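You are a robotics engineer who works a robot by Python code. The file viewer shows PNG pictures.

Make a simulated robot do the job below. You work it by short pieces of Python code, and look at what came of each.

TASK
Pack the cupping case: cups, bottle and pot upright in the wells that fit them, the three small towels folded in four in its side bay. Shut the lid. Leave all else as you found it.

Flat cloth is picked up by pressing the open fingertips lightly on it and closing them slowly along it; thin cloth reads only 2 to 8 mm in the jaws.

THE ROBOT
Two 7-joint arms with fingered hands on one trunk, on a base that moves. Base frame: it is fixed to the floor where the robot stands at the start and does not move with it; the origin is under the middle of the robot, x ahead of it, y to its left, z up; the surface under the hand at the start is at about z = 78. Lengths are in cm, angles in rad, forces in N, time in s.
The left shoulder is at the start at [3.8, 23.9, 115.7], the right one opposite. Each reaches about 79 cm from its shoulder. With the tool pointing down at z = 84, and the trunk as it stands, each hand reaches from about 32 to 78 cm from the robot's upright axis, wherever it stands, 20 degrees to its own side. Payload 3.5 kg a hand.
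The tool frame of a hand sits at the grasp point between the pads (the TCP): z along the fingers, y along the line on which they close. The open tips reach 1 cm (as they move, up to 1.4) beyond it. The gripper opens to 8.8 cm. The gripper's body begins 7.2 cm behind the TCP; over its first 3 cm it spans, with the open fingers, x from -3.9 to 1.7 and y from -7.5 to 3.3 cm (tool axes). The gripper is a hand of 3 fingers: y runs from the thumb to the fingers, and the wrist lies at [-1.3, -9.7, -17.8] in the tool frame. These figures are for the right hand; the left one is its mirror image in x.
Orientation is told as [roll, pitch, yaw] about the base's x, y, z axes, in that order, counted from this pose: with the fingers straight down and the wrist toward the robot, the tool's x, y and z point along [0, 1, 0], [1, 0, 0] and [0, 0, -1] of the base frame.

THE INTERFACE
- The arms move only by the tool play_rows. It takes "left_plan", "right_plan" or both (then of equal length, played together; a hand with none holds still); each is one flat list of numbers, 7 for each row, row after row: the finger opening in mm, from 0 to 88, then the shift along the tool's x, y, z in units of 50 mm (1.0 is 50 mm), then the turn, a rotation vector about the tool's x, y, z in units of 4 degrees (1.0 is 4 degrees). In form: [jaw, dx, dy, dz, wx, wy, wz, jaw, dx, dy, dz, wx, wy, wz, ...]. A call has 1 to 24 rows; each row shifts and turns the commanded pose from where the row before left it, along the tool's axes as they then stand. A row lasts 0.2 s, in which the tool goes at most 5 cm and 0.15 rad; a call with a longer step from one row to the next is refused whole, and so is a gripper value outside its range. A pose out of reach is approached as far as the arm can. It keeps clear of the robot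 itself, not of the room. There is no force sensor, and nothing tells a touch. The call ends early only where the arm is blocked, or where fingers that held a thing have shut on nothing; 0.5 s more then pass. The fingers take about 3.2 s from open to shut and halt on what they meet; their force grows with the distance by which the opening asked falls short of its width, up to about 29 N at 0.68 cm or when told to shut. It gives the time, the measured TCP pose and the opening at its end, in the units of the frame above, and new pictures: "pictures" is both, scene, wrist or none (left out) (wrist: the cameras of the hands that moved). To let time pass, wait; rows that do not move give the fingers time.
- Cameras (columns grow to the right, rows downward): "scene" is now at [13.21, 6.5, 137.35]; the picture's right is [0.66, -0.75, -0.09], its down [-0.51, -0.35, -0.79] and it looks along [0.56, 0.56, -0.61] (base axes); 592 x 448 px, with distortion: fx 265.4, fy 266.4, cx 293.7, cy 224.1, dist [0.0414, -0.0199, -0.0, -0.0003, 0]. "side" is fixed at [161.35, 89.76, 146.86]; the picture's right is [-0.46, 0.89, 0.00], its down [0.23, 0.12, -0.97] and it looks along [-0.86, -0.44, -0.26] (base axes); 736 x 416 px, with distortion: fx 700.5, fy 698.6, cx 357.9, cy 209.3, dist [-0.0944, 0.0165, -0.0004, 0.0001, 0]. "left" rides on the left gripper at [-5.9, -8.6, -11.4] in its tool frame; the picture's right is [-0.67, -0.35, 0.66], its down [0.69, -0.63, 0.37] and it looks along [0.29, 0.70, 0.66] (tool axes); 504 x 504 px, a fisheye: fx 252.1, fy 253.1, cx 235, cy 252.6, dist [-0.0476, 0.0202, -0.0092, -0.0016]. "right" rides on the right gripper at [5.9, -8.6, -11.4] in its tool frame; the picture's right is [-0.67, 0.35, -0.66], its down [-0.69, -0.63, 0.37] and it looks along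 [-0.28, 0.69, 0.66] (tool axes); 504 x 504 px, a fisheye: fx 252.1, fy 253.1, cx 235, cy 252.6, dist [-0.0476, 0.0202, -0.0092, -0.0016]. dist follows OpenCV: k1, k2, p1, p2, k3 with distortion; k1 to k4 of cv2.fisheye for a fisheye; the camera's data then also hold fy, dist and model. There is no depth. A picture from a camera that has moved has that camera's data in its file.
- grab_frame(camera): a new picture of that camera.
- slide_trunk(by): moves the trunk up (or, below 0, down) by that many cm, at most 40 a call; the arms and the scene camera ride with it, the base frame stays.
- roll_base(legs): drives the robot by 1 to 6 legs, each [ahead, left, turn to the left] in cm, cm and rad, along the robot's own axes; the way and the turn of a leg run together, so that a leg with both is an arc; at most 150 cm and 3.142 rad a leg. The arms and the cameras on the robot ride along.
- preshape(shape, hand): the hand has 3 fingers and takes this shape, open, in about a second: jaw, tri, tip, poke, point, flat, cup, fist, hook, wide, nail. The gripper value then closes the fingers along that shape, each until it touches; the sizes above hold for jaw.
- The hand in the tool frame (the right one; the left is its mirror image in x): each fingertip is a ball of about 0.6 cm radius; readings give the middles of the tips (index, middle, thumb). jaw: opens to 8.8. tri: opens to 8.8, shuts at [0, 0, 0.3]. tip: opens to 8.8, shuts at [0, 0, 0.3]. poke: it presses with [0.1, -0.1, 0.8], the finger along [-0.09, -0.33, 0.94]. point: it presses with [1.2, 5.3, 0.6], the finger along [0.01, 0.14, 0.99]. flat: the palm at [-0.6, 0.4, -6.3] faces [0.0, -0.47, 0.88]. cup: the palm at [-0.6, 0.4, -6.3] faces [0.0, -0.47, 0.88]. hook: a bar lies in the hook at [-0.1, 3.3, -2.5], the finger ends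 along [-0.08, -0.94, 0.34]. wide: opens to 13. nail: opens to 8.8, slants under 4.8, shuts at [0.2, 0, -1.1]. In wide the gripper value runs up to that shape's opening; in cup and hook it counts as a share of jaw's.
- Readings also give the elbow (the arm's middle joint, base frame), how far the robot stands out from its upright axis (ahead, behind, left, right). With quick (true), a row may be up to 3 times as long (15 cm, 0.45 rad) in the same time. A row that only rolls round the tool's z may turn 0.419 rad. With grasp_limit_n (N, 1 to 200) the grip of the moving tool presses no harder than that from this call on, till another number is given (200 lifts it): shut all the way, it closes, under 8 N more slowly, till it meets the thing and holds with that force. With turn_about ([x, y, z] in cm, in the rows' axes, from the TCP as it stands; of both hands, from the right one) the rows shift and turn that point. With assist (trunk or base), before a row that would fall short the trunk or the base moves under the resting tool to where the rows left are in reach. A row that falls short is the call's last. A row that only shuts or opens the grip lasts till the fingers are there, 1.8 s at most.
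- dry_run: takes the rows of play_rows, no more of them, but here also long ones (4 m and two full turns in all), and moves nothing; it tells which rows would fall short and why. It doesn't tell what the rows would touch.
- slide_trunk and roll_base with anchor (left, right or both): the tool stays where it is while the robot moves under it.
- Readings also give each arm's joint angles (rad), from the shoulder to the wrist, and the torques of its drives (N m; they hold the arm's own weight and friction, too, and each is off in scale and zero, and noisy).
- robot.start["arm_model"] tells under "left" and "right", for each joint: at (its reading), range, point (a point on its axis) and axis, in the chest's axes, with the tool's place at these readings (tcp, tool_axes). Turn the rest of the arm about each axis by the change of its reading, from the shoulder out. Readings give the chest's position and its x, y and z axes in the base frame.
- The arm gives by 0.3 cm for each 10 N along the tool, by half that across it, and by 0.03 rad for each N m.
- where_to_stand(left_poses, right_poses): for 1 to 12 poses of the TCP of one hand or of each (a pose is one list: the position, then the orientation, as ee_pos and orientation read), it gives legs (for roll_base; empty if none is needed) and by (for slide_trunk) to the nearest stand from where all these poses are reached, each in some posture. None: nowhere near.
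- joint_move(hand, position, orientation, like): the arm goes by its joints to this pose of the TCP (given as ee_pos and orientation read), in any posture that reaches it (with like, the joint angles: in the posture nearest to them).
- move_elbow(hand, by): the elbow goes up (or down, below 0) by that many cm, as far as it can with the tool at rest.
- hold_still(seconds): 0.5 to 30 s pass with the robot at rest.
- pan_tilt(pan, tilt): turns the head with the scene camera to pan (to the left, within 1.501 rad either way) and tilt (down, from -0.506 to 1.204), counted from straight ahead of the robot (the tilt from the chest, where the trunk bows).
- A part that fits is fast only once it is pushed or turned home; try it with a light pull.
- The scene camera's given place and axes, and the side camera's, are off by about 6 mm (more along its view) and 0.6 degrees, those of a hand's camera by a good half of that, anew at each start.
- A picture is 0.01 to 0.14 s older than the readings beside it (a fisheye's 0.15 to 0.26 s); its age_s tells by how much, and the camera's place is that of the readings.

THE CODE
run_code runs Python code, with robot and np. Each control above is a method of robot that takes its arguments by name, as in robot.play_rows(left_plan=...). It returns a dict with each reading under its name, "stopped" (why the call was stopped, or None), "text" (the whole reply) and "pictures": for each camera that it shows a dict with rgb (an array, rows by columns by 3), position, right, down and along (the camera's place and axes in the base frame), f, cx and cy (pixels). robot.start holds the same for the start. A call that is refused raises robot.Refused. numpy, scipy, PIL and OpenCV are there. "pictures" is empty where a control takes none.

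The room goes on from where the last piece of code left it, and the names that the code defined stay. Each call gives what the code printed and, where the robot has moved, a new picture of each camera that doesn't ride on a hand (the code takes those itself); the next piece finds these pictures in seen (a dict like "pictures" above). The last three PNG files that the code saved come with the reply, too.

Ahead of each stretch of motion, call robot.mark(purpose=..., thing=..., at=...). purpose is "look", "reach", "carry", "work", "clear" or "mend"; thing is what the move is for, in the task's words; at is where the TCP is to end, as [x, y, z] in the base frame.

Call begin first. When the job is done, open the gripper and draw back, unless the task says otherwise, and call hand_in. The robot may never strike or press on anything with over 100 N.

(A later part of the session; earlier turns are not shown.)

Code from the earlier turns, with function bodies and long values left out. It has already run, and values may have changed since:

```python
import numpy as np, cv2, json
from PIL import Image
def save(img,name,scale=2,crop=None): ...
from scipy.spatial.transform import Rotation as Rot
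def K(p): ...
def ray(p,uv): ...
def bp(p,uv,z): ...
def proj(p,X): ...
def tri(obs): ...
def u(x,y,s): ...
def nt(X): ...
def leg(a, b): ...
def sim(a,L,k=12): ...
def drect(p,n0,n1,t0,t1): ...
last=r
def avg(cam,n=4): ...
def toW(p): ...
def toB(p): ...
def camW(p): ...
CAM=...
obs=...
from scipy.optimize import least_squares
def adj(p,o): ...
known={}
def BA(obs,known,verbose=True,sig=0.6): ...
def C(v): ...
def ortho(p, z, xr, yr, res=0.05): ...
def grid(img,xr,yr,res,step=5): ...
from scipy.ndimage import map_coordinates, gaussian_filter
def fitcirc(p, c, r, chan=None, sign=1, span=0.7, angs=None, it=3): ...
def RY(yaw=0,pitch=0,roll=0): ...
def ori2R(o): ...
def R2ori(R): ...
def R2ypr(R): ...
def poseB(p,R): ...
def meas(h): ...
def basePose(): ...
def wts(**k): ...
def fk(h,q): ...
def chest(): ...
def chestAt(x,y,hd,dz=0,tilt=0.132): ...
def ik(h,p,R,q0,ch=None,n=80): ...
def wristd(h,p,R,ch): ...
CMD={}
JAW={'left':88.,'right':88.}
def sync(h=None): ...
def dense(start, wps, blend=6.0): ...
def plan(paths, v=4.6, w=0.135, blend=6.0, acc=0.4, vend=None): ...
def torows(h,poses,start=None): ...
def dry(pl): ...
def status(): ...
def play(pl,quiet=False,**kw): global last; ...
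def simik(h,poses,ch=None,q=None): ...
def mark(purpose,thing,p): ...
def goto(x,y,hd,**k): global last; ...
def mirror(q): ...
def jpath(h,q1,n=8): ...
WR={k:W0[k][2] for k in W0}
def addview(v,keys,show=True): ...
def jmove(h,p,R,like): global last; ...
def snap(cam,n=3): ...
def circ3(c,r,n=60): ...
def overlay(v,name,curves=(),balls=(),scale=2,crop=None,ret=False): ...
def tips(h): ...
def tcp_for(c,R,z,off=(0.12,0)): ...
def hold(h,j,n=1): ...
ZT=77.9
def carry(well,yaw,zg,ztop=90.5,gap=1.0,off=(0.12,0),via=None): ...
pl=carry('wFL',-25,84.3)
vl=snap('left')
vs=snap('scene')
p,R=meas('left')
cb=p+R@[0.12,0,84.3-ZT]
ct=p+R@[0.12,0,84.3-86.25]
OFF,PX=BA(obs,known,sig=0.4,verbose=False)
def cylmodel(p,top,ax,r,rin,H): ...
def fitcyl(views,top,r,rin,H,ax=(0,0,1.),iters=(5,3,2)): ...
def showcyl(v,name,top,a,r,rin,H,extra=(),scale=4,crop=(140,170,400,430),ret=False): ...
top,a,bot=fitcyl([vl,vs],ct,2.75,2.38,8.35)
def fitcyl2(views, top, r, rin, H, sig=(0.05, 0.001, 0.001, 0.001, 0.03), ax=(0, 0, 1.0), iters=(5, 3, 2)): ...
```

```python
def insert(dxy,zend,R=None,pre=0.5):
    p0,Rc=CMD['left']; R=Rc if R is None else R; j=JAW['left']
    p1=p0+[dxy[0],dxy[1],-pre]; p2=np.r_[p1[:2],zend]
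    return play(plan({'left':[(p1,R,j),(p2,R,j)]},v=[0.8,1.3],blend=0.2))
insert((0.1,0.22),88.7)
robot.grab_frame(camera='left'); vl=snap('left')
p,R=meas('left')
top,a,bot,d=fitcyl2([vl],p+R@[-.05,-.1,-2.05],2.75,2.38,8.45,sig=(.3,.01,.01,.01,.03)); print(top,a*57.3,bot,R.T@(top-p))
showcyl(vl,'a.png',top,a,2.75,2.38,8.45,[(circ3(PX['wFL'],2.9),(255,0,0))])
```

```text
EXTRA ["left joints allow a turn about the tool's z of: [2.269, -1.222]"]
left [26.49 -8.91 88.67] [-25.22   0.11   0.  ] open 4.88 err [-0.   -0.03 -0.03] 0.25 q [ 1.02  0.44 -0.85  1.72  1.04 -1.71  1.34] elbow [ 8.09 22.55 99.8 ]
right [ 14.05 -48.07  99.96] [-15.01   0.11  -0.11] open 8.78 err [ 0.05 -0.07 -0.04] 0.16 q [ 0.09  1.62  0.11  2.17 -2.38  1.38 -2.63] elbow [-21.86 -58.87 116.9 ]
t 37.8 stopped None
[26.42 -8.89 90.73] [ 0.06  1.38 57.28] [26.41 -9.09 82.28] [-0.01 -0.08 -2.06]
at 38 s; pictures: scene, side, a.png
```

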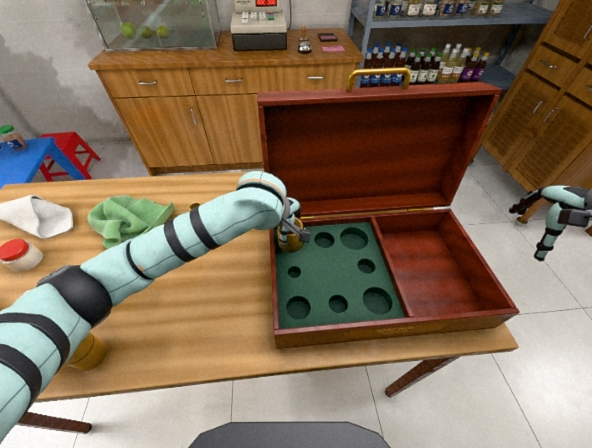

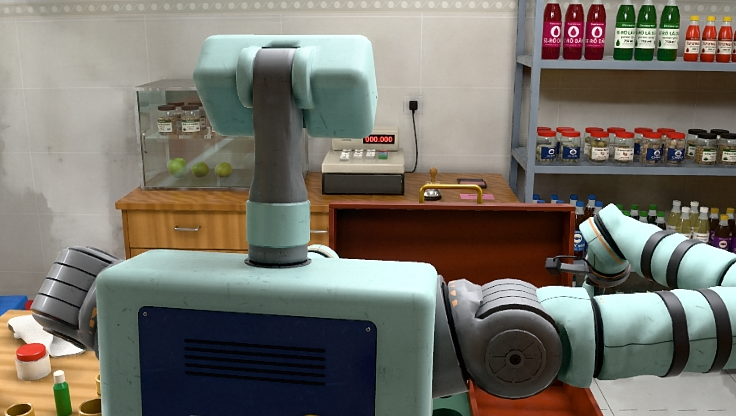

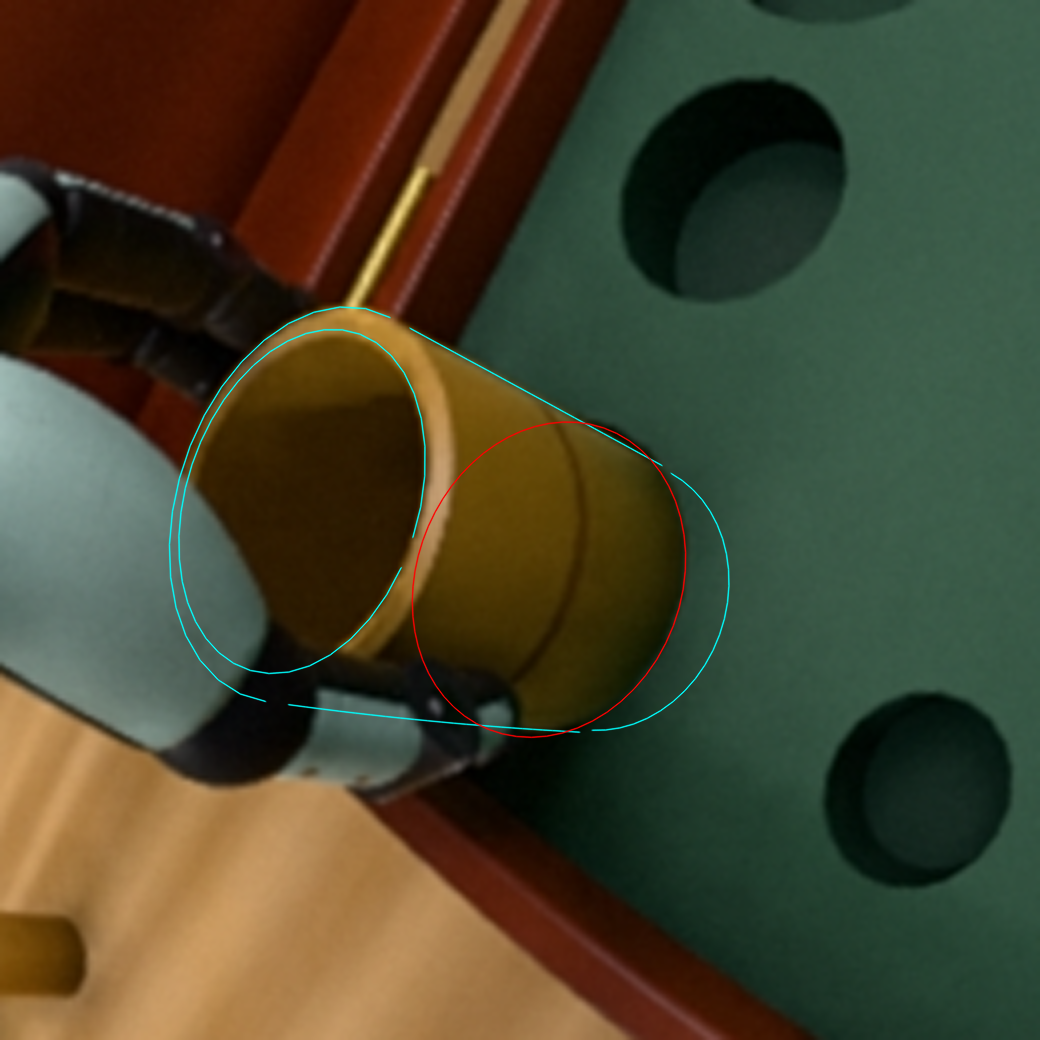

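```python
ZT=77.8; ZF=84.6
ITEM={'L1':('large cup',2.75,2.38,8.4),'L2':('large cup',2.75,2.38,8.4),'M1':('medium cup',2.25,1.87,7.5),'M2':('medium cup',2.25,1.87,7.5),'S1':('small cup',1.73,1.35,6.8),'S2':('small cup',1.73,1.35,6.8)}
_play=play
def play(pl,quiet=False,**kw):
    global last
    n=len(list(pl.values())[0])
    for a in range(0,n,24):
        args={h+'_plan':torows(h,ps[a:a+24]) for h,ps in pl.items()}
        last=robot.play_rows(**args,**kw)
        for h,ps in pl.items(): CMD[h]=ps[a:a+24][-1][:2]; JAW[h]=ps[a:a+24][-1][2]
        extra=[l for l in last['text'].split('\n') if l.split(':')[0] not in robot.start and 'joints allow' not in l]
        if extra: print('EXTRA',extra)
        if last['stopped']:
            print('STOPPED',last['stopped']); status(); sync(); return False
    if not quiet:
        for h in pl:
            p,R=meas(h); print(h,p,R2ypr(R),'open',last[h+'_opening'],'err',p-CMD[h][0],round(np.degrees(Rot.from_matrix(R@CMD[h][1].T).magnitude()),2),'q',np.array(last[h+'_joint angles']),'t',last['clock'])
    return True
def release(name,jr):
    mark('clear',name,CMD['left'][0]+[0,0,6]); return play({'left':hold('left',jr)},quiet=True)
def reachplan(c,yaw,zg,jo,ztrav=95.5,zpre=None,via=None,jr=None):
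    p0,Rc=CMD['left']; R=RY(yaw); p=tcp_for(c,R,zg,(0.05,0)); j=JAW['left'] if jr is None else jr
    wps=[(np.r_[p0[:2],ztrav],Rc,j)]+(via or [])+[(np.r_[p[:2],zpre or 93],R,jo),(p,R,jo)]
    return plan({'left':wps},blend=[3]+[8]*len(via or [])+[4,3],v=[4.4]*(len(wps)-1)+[3.5]),p,R
def pick(name,c,yaw,zg,jo,jc,force=12,**k):
    pl,p,R=reachplan(c,yaw,zg,jo,**k); r=dry(pl)
    if 'every row' not in r['text']: return False
    mark('reach',name,p); pl['left']+=[(p,R,jc)]
    return play(pl,grasp_limit_n=force)
def carry(name,well,yaw,zg,ztop=90.5,gap=1.0,off=(-0.05,0),via=None):
    p0,Rc=CMD['left']; R=RY(yaw); d=zg-ZT; j=JAW['left']
    ph=tcp_for(PX[well],R,ZF+gap+d,off)
    wps=[(np.r_[p0[:2],ztop+d],Rc,j)]+(via or [])+[(np.r_[ph[:2],ztop+d],R,j),(ph,R,j)]
    pl=plan({'left':wps},blend=[4]+[8]*len(via or [])+[2.5,3],v=4.4); r=dry(pl)
    if 'every row' not in r['text']: return False
    mark('carry',name,ph-[0,0,3.5]); return play(pl)
def check(k,well,zg,others=(),png='a.png'):
    global vl
    robot.grab_frame(camera='left'); vl=snap('left'); p,R=meas('left'); _,r_,ri,H=ITEM[k]
    top,a,bot,d=fitcyl2([vl],p+R@[0,0,zg-ZT-H-0.05],r_,ri,H,sig=(.05,.03,.03,.05,.03))
    print('top',top,'tilt',a[:2]*57.3,'bot',bot,'dims',d,'tool',R.T@(bot-p))
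    for o in others:
        c,rr,e=fitcirc(C(vl),PX[o],WR[o],chan=[0,1,0]); print(o,'res',(c-PX[o])[:2],round(2*rr,2),round(e,3))
    cp=C(vl)['position']-PX[well]; a0=np.degrees(np.arctan2(cp[1],cp[0]))
    c,rr,e=fitcirc(C(vl),PX[well],WR[well],chan=[-.5,1,0],angs=a0+np.arange(-55,56,5),it=1,span=0.3); print('well near edge off',(c[:2]-PX[well][:2])@cp[:2]/np.linalg.norm(cp[:2])+rr-WR[well])
    print('well-bot',(PX[well]-bot))
    showcyl(vl,png,top,a,*d,[(circ3(PX[well],WR[well]),(255,0,0))])
    return (PX[well]-bot)[:2]
release('large cup',68)
if pick('medium cup',PX['M1'],0,83.3,68,30) and last['left_opening']>3.5:
    if carry('medium cup','wFM',-35,83.3,ztop=92.5): dxy=check('M1','wFM',83.3,['wFR','wMR'])
```

```text
dry: 16 rows every row is in reach
left fingertips at the last pose, as now bent (base frame): [[79.0, -2.3, 83.0], [79.5, -3.6, 82.9], [86.6, 0.5, 83.0]]
left [18.92 34.39 83.26] [-0.12  0.17  0.17] open 3.82 err [-0.01  0.05 -0.04] 0.27 q [-0.09  1.1   0.04  2.05  1.1  -1.22  0.88] t 43.8
dry: 18 rows every row is in reach
left fingertips at the last pose, as now bent (base frame): [[53.0, 43.8, 90.8], [52.9, 42.3, 90.8], [58.0, 42.3, 90.9]]
left [ 26.48 -16.87  91.12] [-35.02   0.     0.11] open 3.82 err [0.02 0.1  0.02] 0.12 q [ 1.21  0.3  -0.92  1.52  1.11 -1.59  1.21] t 48.6
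top [ 26.33 -16.92  93.18] tilt [-0.34 -0.35] bot [ 26.37 -16.88  85.7 ] dims [2.3  1.85 7.49] tool [-0.08 -0.09  5.42]
wFR res [-0.01 -0.06] 6.7 0.013
wMR res [ 0.03 -0.01] 3.82 0.011
well near edge off -0.1626728246640723
well-bot [ 0.06 -0.14 -1.04]
at 49 s; pictures: scene, side, a.png
```

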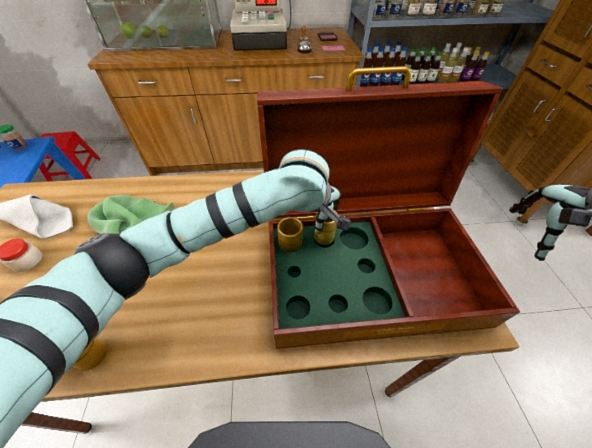

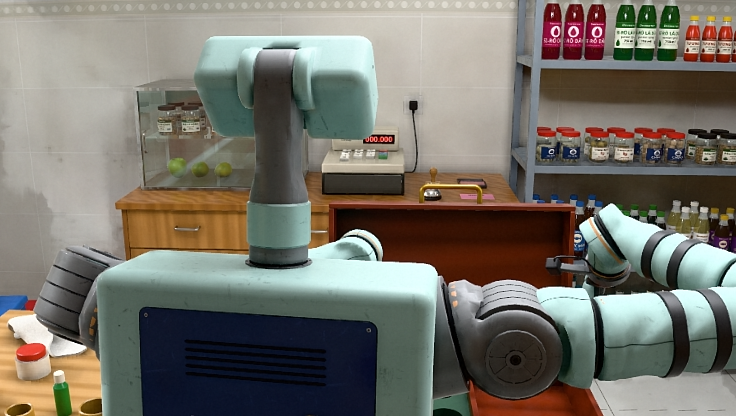

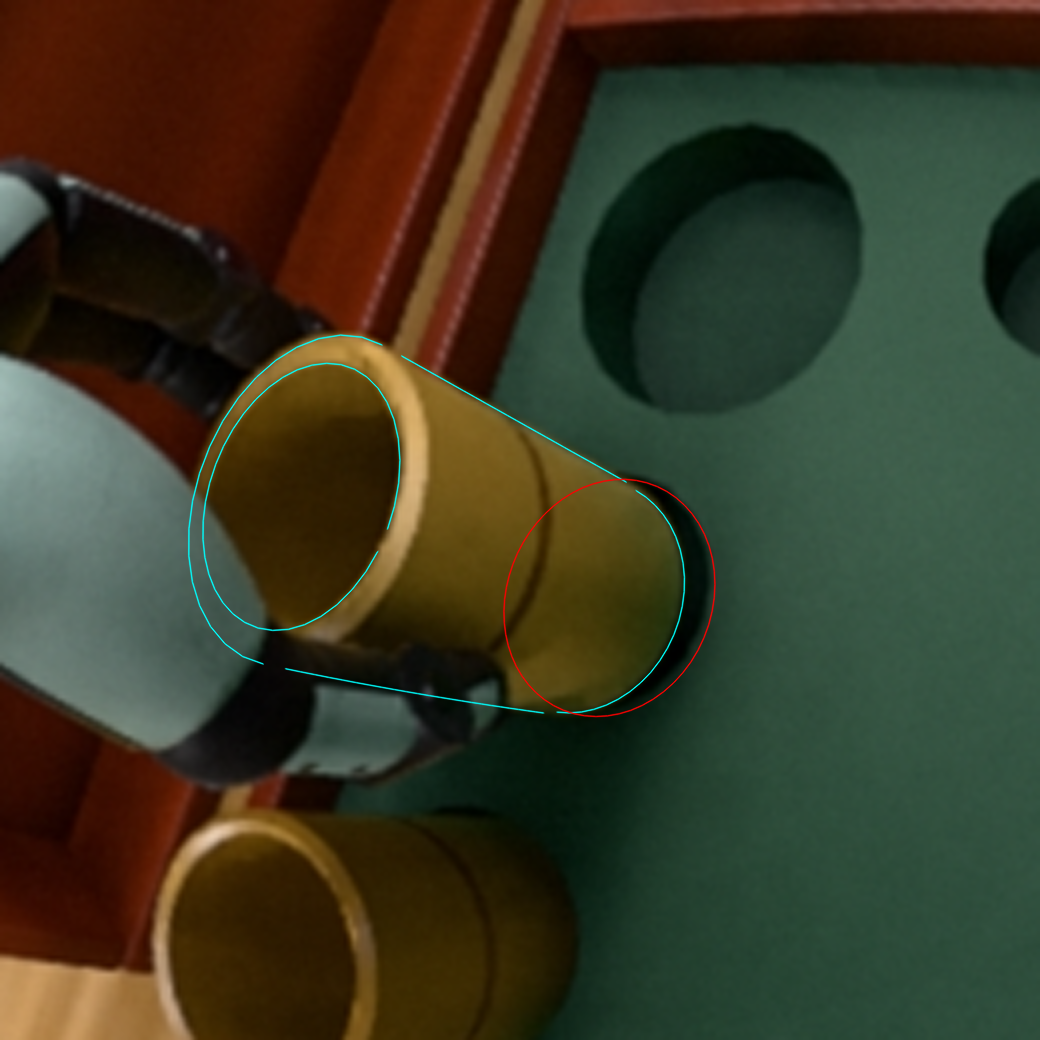

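```python
c,rr,e=fitcirc(C(vl),[*PX['wFL'][:2],90.5],2.38); print(c,rr,e)
vs=snap('scene'); print(fitcyl2([vl,vs],np.r_[PX['wFL'][:2],90.5],2.75,2.38,5.9,sig=(1,.02,.02,1,.02)))
def seat(k,well,zg,dxy,png='a.png'):
    global vl
    insert(dxy,82.15+zg-ZT)
    robot.grab_frame(camera='left'); v0=vl; vl=snap('left')
    p,R=meas('left'); _,r_,ri,H=ITEM[k]
    top,a,bot,d=fitcyl2([vl],p+R@[0,0,zg-ZT-H-0.05],r_,ri,H-2.4,sig=(.3,.02,.02,.3,.03)); print('seated top',top,a[:2]*57.3,'tool',R.T@(top-p))
    showcyl(vl,png,top,a,*d,[(circ3(PX[well],WR[well]),(255,0,0))])
    return (R.T@(top-p))[2]-(zg-ZT-H-0.05)
print(seat('M1','wFM',83.3,(0.1,-0.12)))
```

```text
[26.3  -9.29 90.5 ] 2.276112091302758 0.010213766897079202
(array([26.78, -8.9 , 89.94]), array([0.01, 0.  , 1.  ]), array([26.72, -8.91, 83.82]), array([2.79, 2.38, 6.11]))
left [ 26.57 -16.99  87.6 ] [-35.02   0.     0.11] open 3.82 err [ 0.01  0.1  -0.05] 0.12 q [ 1.16  0.28 -0.96  1.47  1.02 -1.5   1.17] t 49.8
seated top [ 26.06 -17.01  90.03] [-0.21 -0.33] tool [-0.3  -0.41 -2.43]
-0.38287588735389333
at 50 s; pictures: scene, side, a.png
```

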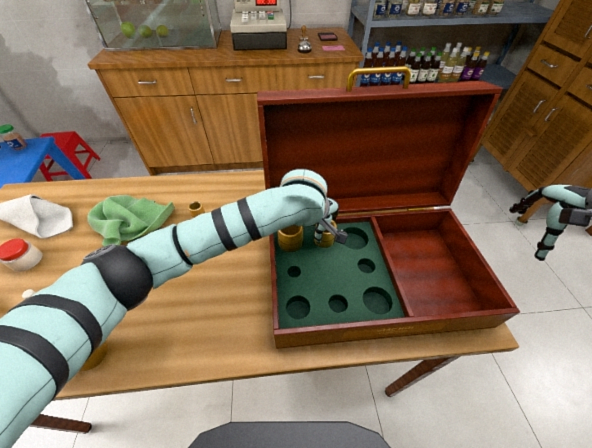

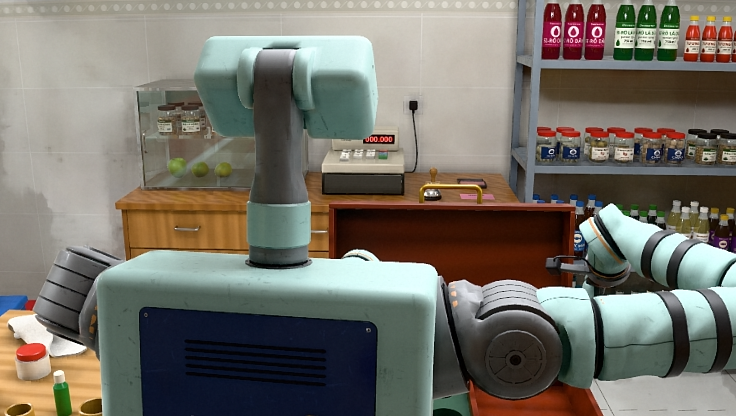

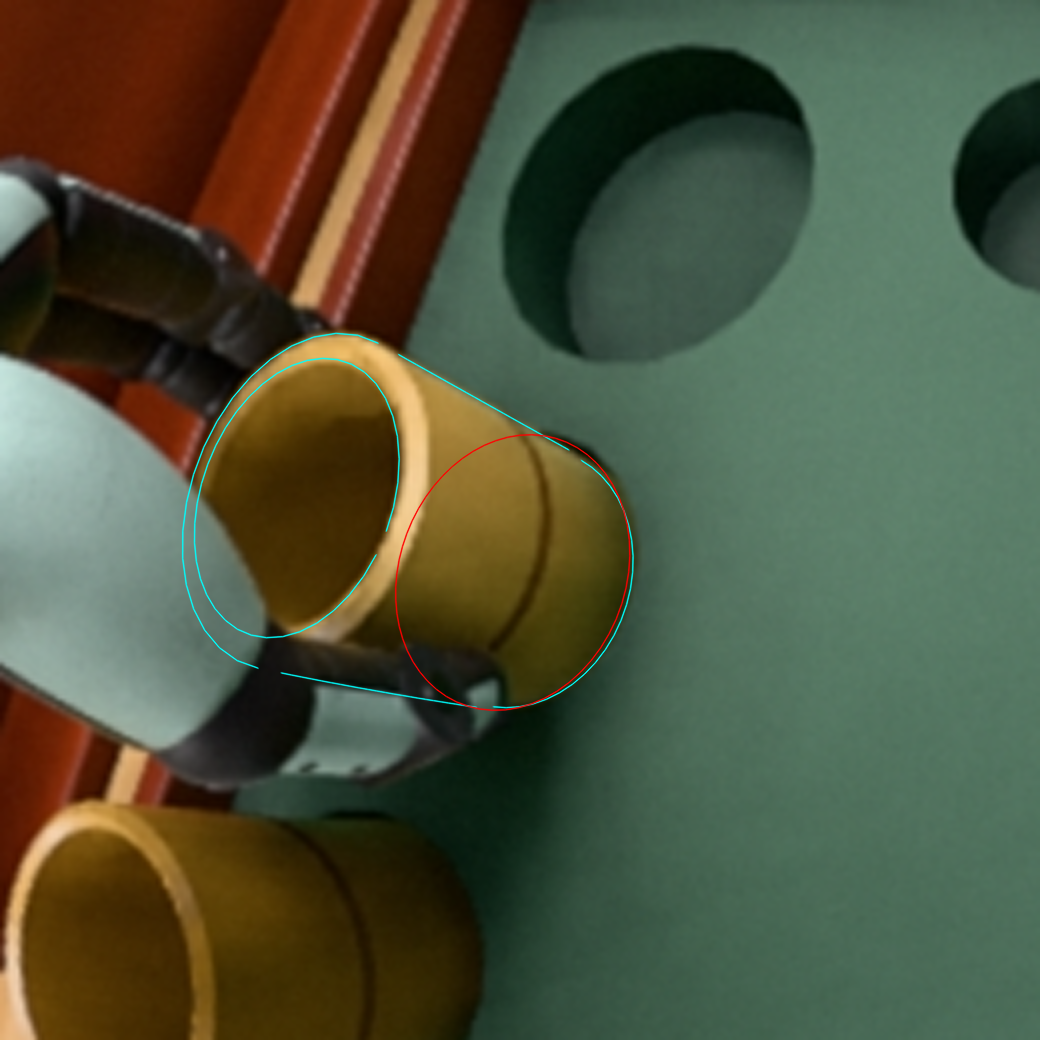

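```python
def seat(k,well,zg,dxy,png='a.png'):
    global vl
    insert(dxy,81.95+zg-ZT)
    robot.grab_frame(camera='left'); v0=vl; vl=snap('left')
    a=overlay(v0,None,[(circ3(PX[well],WR[well]),(255,0,0))],[],3,(160,220,360,400),True); b=overlay(vl,None,[(circ3(PX[well],WR[well]),(255,0,0))],[],3,(160,220,360,400),True)
    Image.fromarray(np.hstack([a,b])).save(png)
release('medium cup',57)
if pick('small cup',[40.6,15.2],-5,82.6,58,18,via=[((24,3,95.5),RY(-20),58)],zpre=92) and last['left_opening']>2.3:
    if carry('small cup','wMR',-40,82.6,ztop=90.5,via=[((22,2,97),RY(-22),18)]): dxy=check('S1','wMR',82.6,['wNR','wFR'])
```

```text
dry: 15 rows every row is in reach
left fingertips at the last pose, as now bent (base frame): [[51.9, 7.1, 82.2], [52.4, 5.7, 82.2], [58.6, 8.8, 82.4]]
left [40.56 15.27 82.64] [-5.22 -0.11 -0.11] open 2.61 err [-0.03  0.12  0.04] 0.27 q [ 0.91  0.73 -0.67  1.29  1.   -1.23  0.94] t 56.4
dry: 17 rows every row is in reach
left fingertips at the last pose, as now bent (base frame): [[57.4, 54.4, 90.0], [57.3, 52.9, 90.1], [61.3, 52.7, 90.2]]
left [ 18.69 -25.    90.46] [-39.89  -0.     0.11] open 2.65 err [0.   0.02 0.06] 0.16 q [ 1.27  0.11 -1.04  1.5   1.07 -1.64  1.36] t 60.7
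top [ 18.23 -25.25  92.5 ] tilt [-1.74 -0.74] bot [ 18.43 -25.16  85.73] dims [1.77 1.32 6.78] tool [-0.3  -0.09  4.73]
wNR res [ 0.05 -0.  ] 5.75 0.011
wFR res [0.46 0.28] 6.72 0.167
well near edge off -0.024399086147229854
well-bot [ 0.22  0.1  -1.18]
at 61 s; pictures: scene, side, a.png
```

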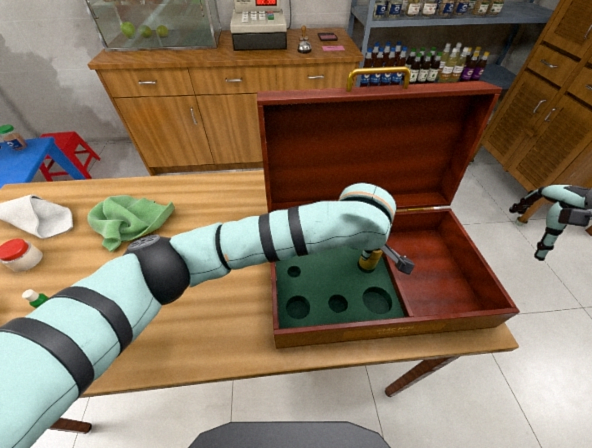

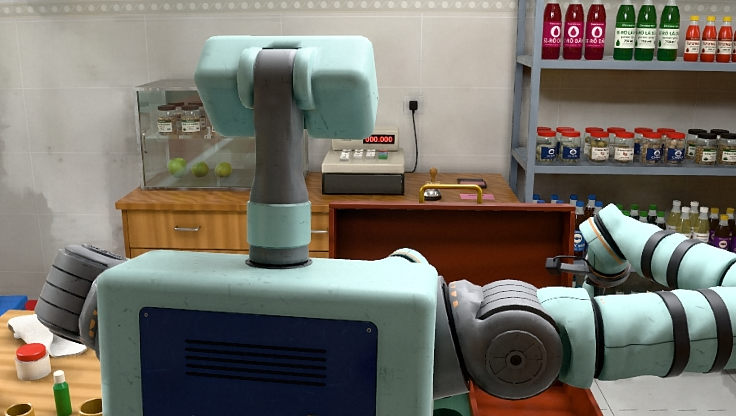

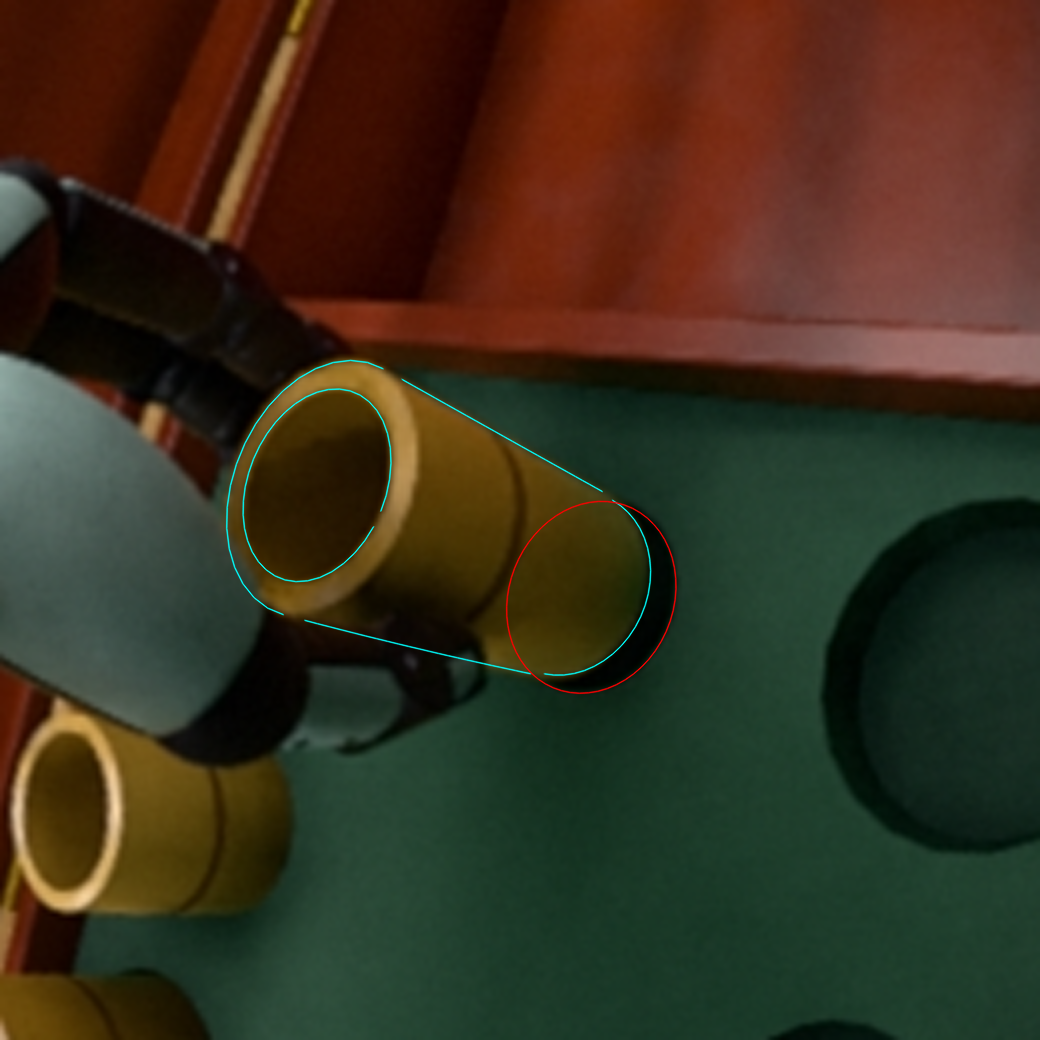

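```python
seat('S1','wMR',82.6,(0.18,0.1))
```

```text
left [ 18.86 -24.84  86.78] [-39.89  -0.     0.11] open 2.61 err [0.   0.08 0.03] 0.16 q [ 1.22  0.1  -1.09  1.46  0.98 -1.54  1.32] t 61.9
at 62 s; pictures: scene, side, a.png
```

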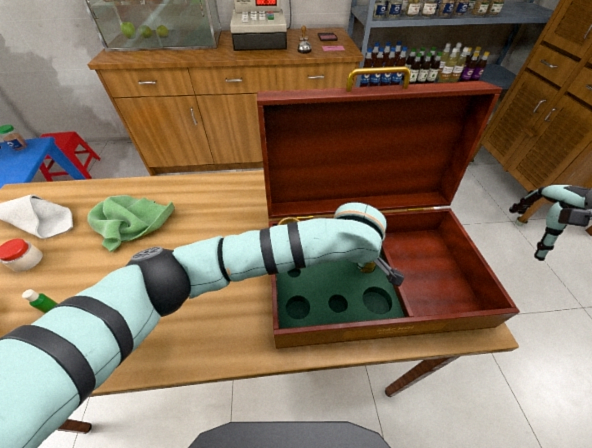

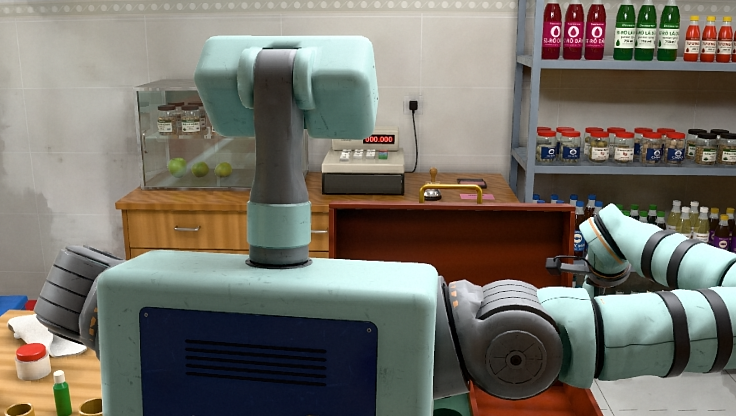

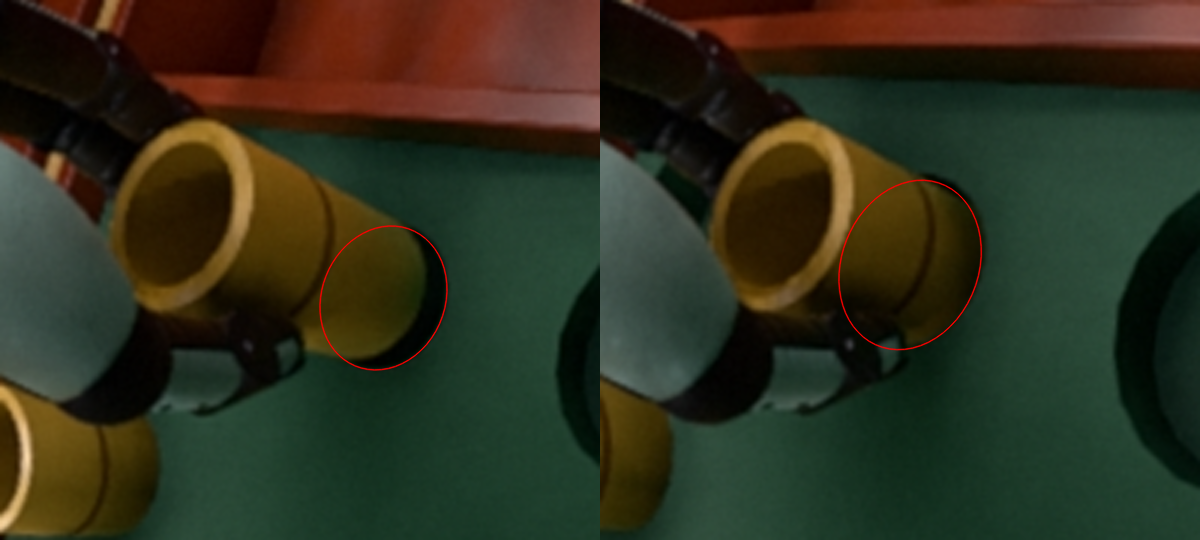

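```python
release('small cup',46)
if pick('large cup',[7.56,31.85],-5,84.2,78,40,via=[((14,5,95),RY(-20),66)],ztrav=94) and last['left_opening']>4.3:
    if carry('large cup','wNR',-42,84.2,ztop=90,via=[((10,5,96.4),RY(-22),40)]): dxy=check('L2','wNR',84.2,[])
```

```text
dry: 19 rows left hand would fall short: row 11, 12, 13, 14, 15, 16 (row 11: joint 4, 6 at its end (1 is at the shoulder); short by 4.0 cm and 0.035 rad; another posture of the arm reaches the last pose; with assist the robot looks for a place from which the rows are in reach)
left fingertips at the last pose, as now bent (base frame): [[89.2, 5.2, 83.8], [89.8, 3.9, 83.9], [95.1, 6.7, 83.9]]
at 63 s; pictures: scene, side
```

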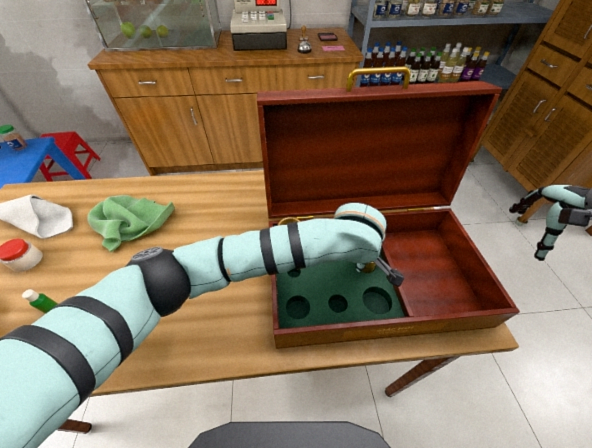

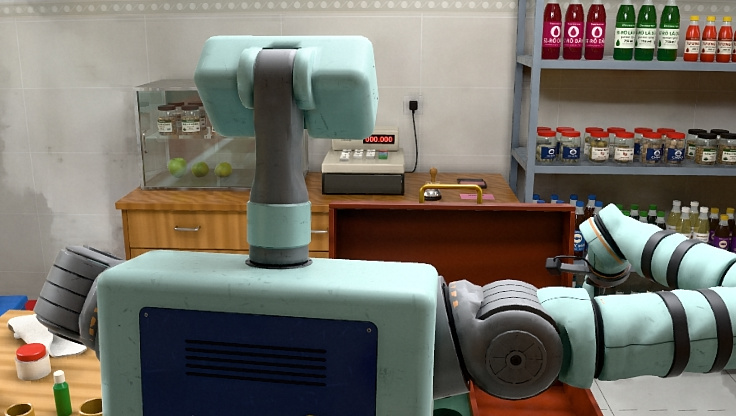

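```python
for yaw in (-40,-55):
    pl,p,R=reachplan([7.56,31.85],yaw,84.2,78,via=[((19,14,93),RY(yaw),66)],ztrav=93.5,zpre=91); dry(pl); print(simik('left',pl['left']))
```

```text
dry: 19 rows every row is in reach
left fingertips at the last pose, as now bent (base frame): [[89.6, 7.1, 83.8], [89.3, 5.7, 83.9], [95.2, 4.9, 83.9]]
(array([-0.63,  1.33,  0.27,  2.18,  1.66, -0.75, -0.2 ]), np.float64(0.04957793409025077), array([0.43, 0.51, 1.5 , 0.19, 1.1 , 1.09, 1.61]), array([-24.5 ,  48.35, 111.62]))
dry: 19 rows every row is in reach
left fingertips at the last pose, as now bent (base frame): [[90.0, 7.7, 83.8], [89.3, 6.5, 83.9], [94.9, 4.2, 83.9]]
(array([-0.52,  1.31,  0.25,  2.09,  1.95, -0.95, -0.56]), np.float64(0.04715164050401898), array([0.54, 0.51, 1.5 , 0.28, 0.81, 1.13, 1.65]), array([-23.47,  48.25, 110.05]))
at 63 s; pictures: scene, side
```

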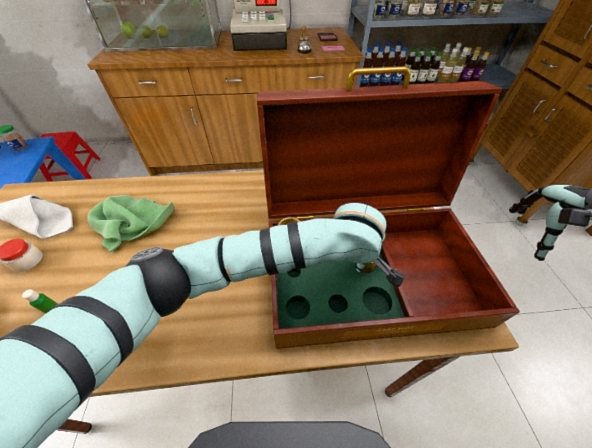

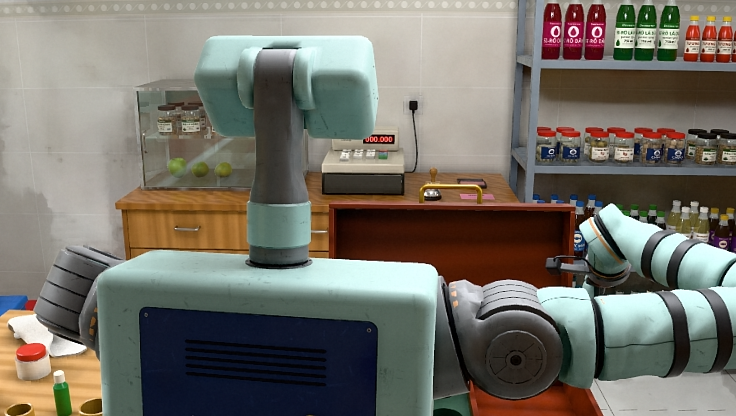

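```python
if pick('large cup',[7.56,31.85],-42,84.2,78,40,via=[((19,14,93),RY(-42),66)],ztrav=93.5,zpre=91) and last['left_opening']>4.3:
    p0=CMD['left'][0]; R=RY(-42); ph=tcp_for(PX['wNR'],R,ZF+1+84.2-ZT,(-.05,0))
    pl=plan({'left':[(p0+[0.5,0,5],R,40),((18,19,93),R,40),((16,3,95.5),R,40),(np.r_[ph[:2],95.5],R,40),(ph,R,40)]},blend=[3,8,8,2.5,3],v=4.4)
    if 'every row' in dry(pl)['text']:
        mark('carry','large cup',ph-[0,0,3.6]); play(pl); dxy=check('L2','wNR',84.2,[])
```

```text
dry: 19 rows every row is in reach
left fingertips at the last pose, as now bent (base frame): [[89.6, 7.2, 83.8], [89.3, 5.8, 83.9], [95.2, 4.8, 83.9]]
left [ 7.47 31.83 84.24] [-41.78   0.11   0.11] open 4.84 err [-0.05  0.02  0.04] 0.27 q [-0.58  1.25  0.28  2.19  1.67 -0.87 -0.21] t 69.3
dry: 18 rows every row is in reach
left fingertips at the last pose, as now bent (base frame): [[63.9, 58.0, 91.7], [63.6, 56.6, 91.7], [69.6, 55.5, 91.7]]
left [ 10.6  -25.07  92.02] [-42.13   0.29   0.11] open 4.8 err [-0.06 -0.02  0.02] 0.33 q [ 1.32  0.11 -1.15  1.74  1.17 -1.81  1.65] t 73.8
top [ 10.38 -25.05  94.07] tilt [-0.77  0.12] bot [ 10.49 -25.07  85.69] dims [2.78 2.36 8.38] tool [-0.08 -0.05  6.33]
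well near edge off 0.023743274769336686
well-bot [ 0.13 -0.02 -1.05]
at 74 s; pictures: scene, side, a.png
```

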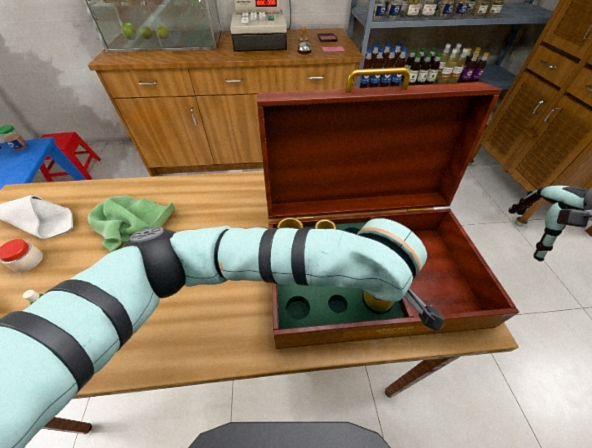

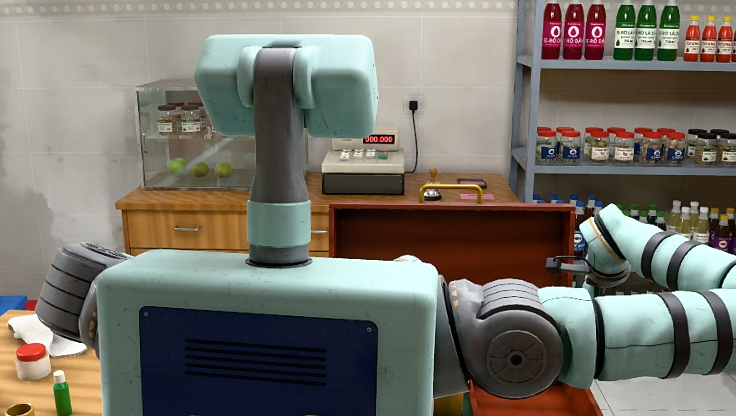

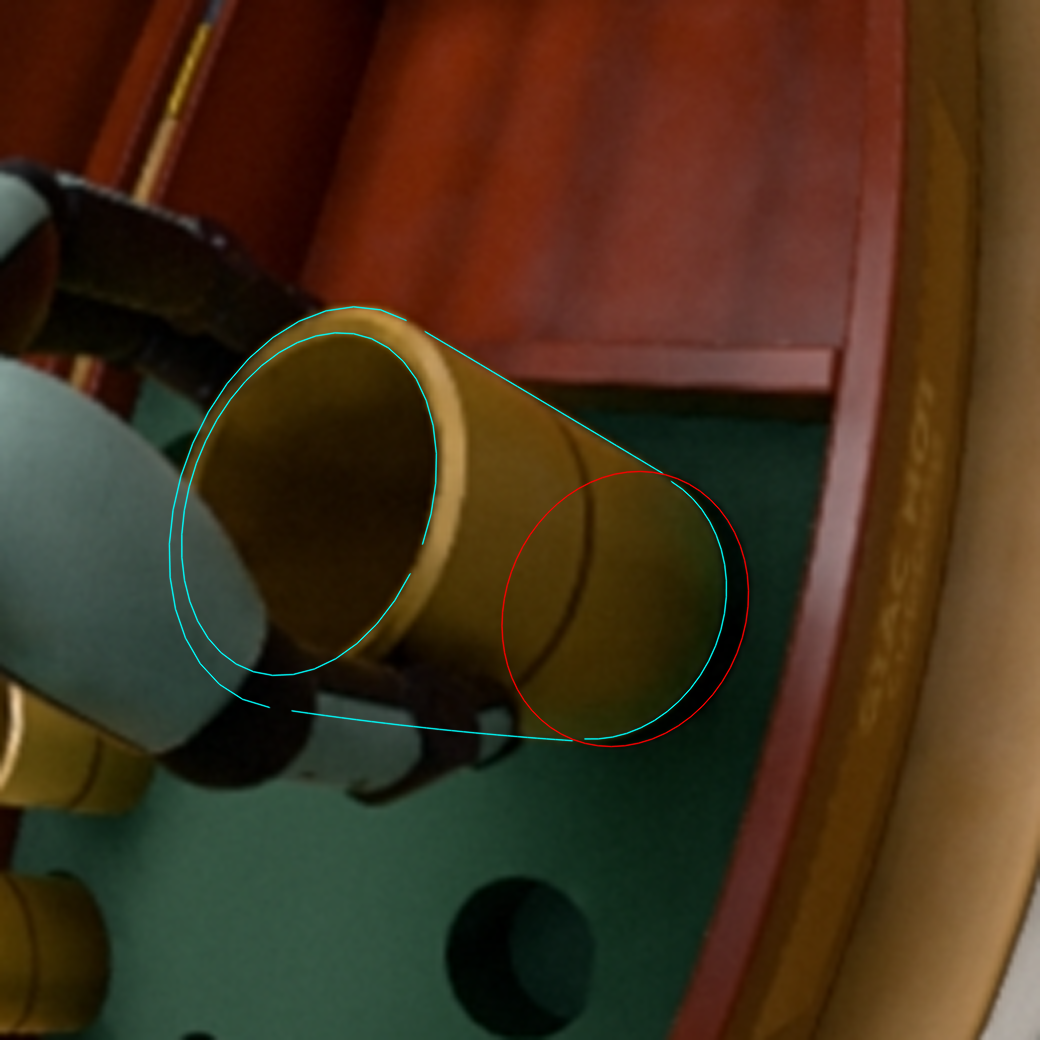

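```python
seat('L2','wNR',84.2,(0.08,-0.02))
```

```text
left [ 10.66 -25.01  88.36] [-42.13   0.29   0.11] open 4.8 err [-0.08  0.06  0.01] 0.33 q [ 1.26  0.11 -1.21  1.71  1.06 -1.73  1.61] t 75.0
at 75 s; pictures: scene, side, a.png
```

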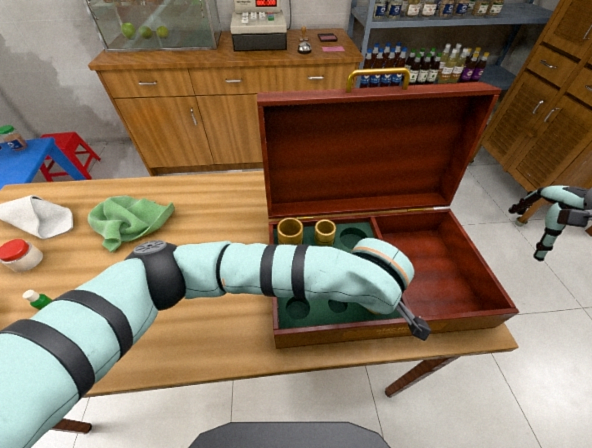

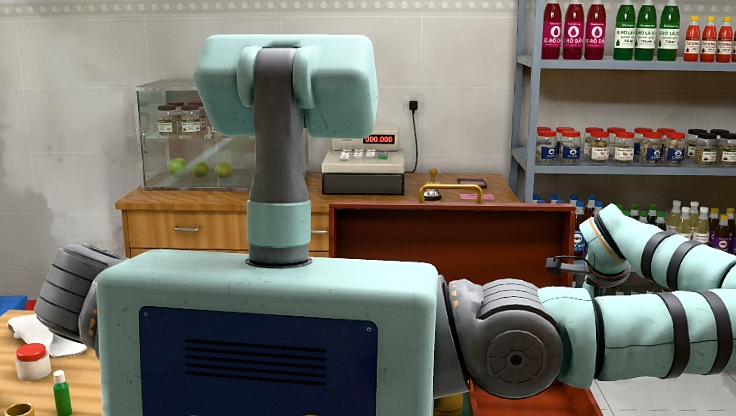

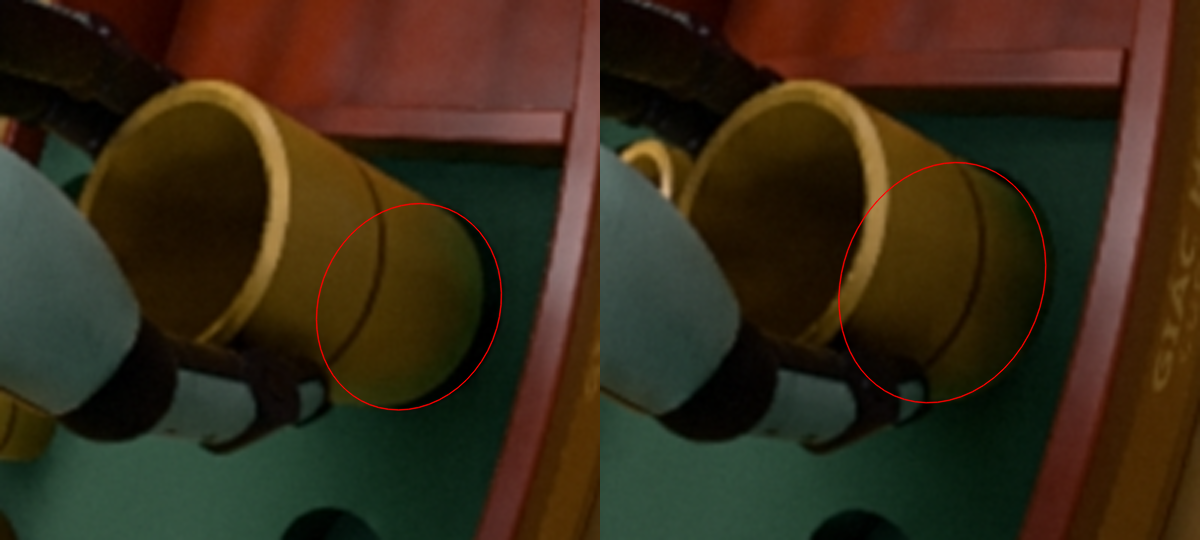

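```python
xr,yr=(0,45),(35,82)
ims=[grid(ortho(C(v),80,xr,yr,0.08),xr,yr,0.08) for v in ('p1','pl1','pl2','pF')]
Image.fromarray(np.vstack([np.hstack(ims[:2]),np.hstack(ims[2:])])).save('a.png')
for k in ['S2','M2']:
    _,r_,ri,H=ITEM[k]; print(k,*fitcyl2(['p1','pF','pl1','v1'] if k=='S2' else ['p1','pF','pl1','pl2'],PX[k],r_,ri,H,sig=(.1,.05,.05,.1,0.001),iters=(4,2,2)))
```

```text
S2 [13.51 56.66 84.4 ] [-0.  0.  1.] [13.51 56.66 77.73] [1.69 1.28 6.67]
M2 [ 6.48 44.78 85.21] [-0.  0.  1.] [ 6.48 44.78 77.75] [2.21 1.82 7.46]
at 75 s; pictures: a.png
```

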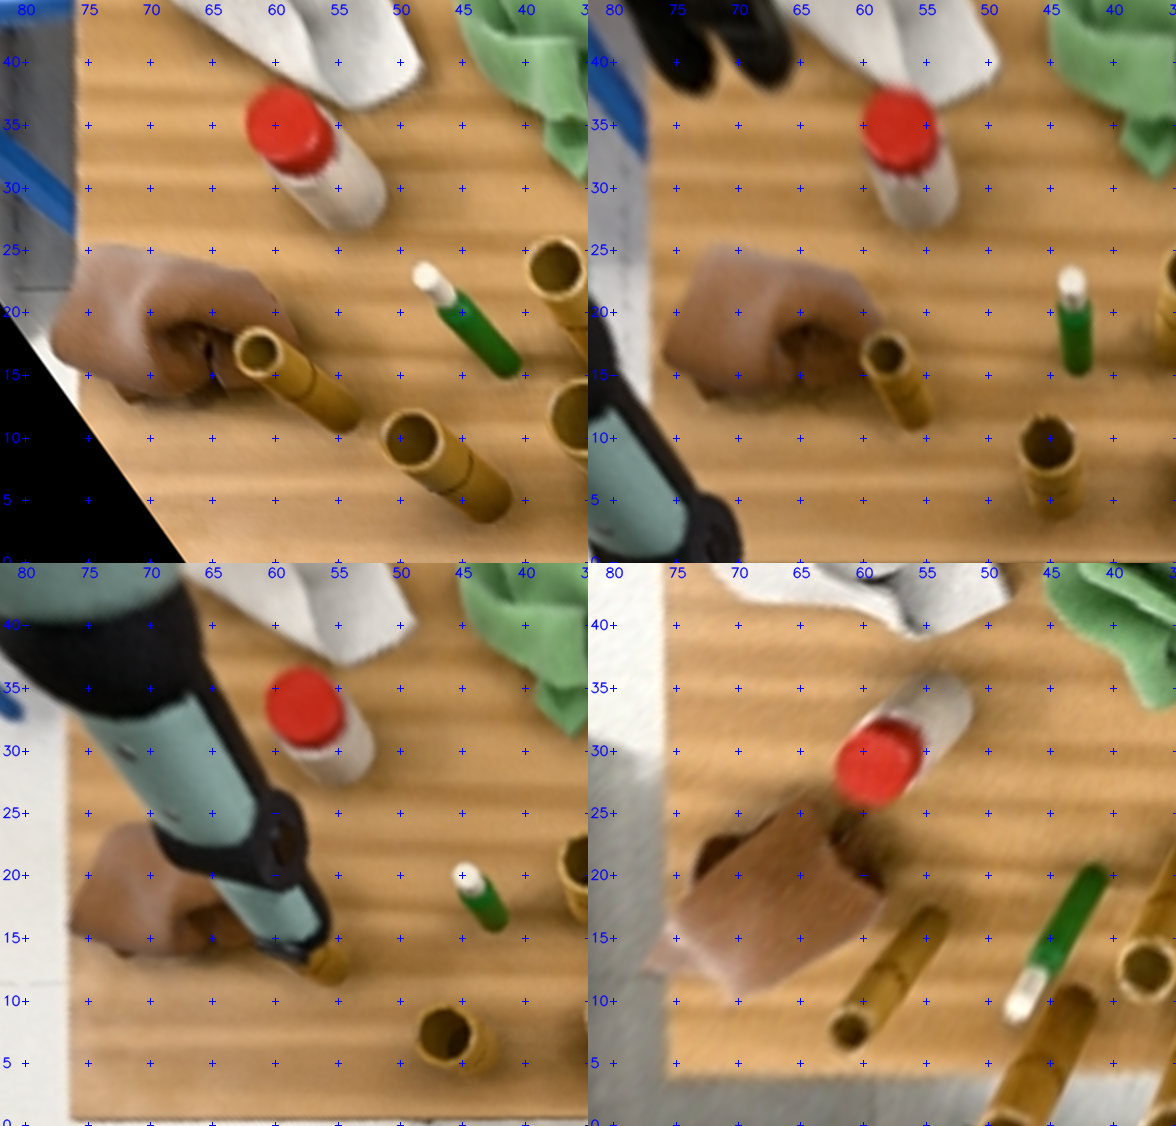

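```python
release('large cup',67)
if pick('small cup',[13.45,56.65],-15,82.6,58,18,via=[((19,14,93),RY(-40),60),((18,42,92),RY(-25),58)],ztrav=94,zpre=90.5) and last['left_opening']>2.3:
    p0,Rc=CMD['left']; R=RY(-35); ph=tcp_for(PX['wNM'],R,ZF+1+82.6-ZT,(-.15,-0.05))
    pl=plan({'left':[(p0+[0,0,10.5],Rc,18),((18,40,93.5),RY(-25),18),((18,14,93.5),R,18),(np.r_[ph[:2],94],R,18),(ph,R,18)]},blend=[3,8,8,2.5,3],v=4.6)
    if 'every row' in dry(pl)['text']:
        mark('carry','small cup',ph-[0,0,3.6]); play(pl); dxy=check('S2','wNM',82.6,[])
```

```text
dry: 24 rows left hand would fall short: row 22, 23, 24 (row 22: joint 3, 5 at its end (1 is at the shoulder); short by 2.8 cm and 0.0 rad; another posture of the arm reaches the last pose; with assist the robot looks for a place from which the rows are in reach)
left fingertips at the last pose, as now bent (base frame): [[93.0, -19.4, 82.2], [93.2, -20.9, 82.2], [101.0, -18.7, 82.3]]
at 76 s; pictures: scene, side
```

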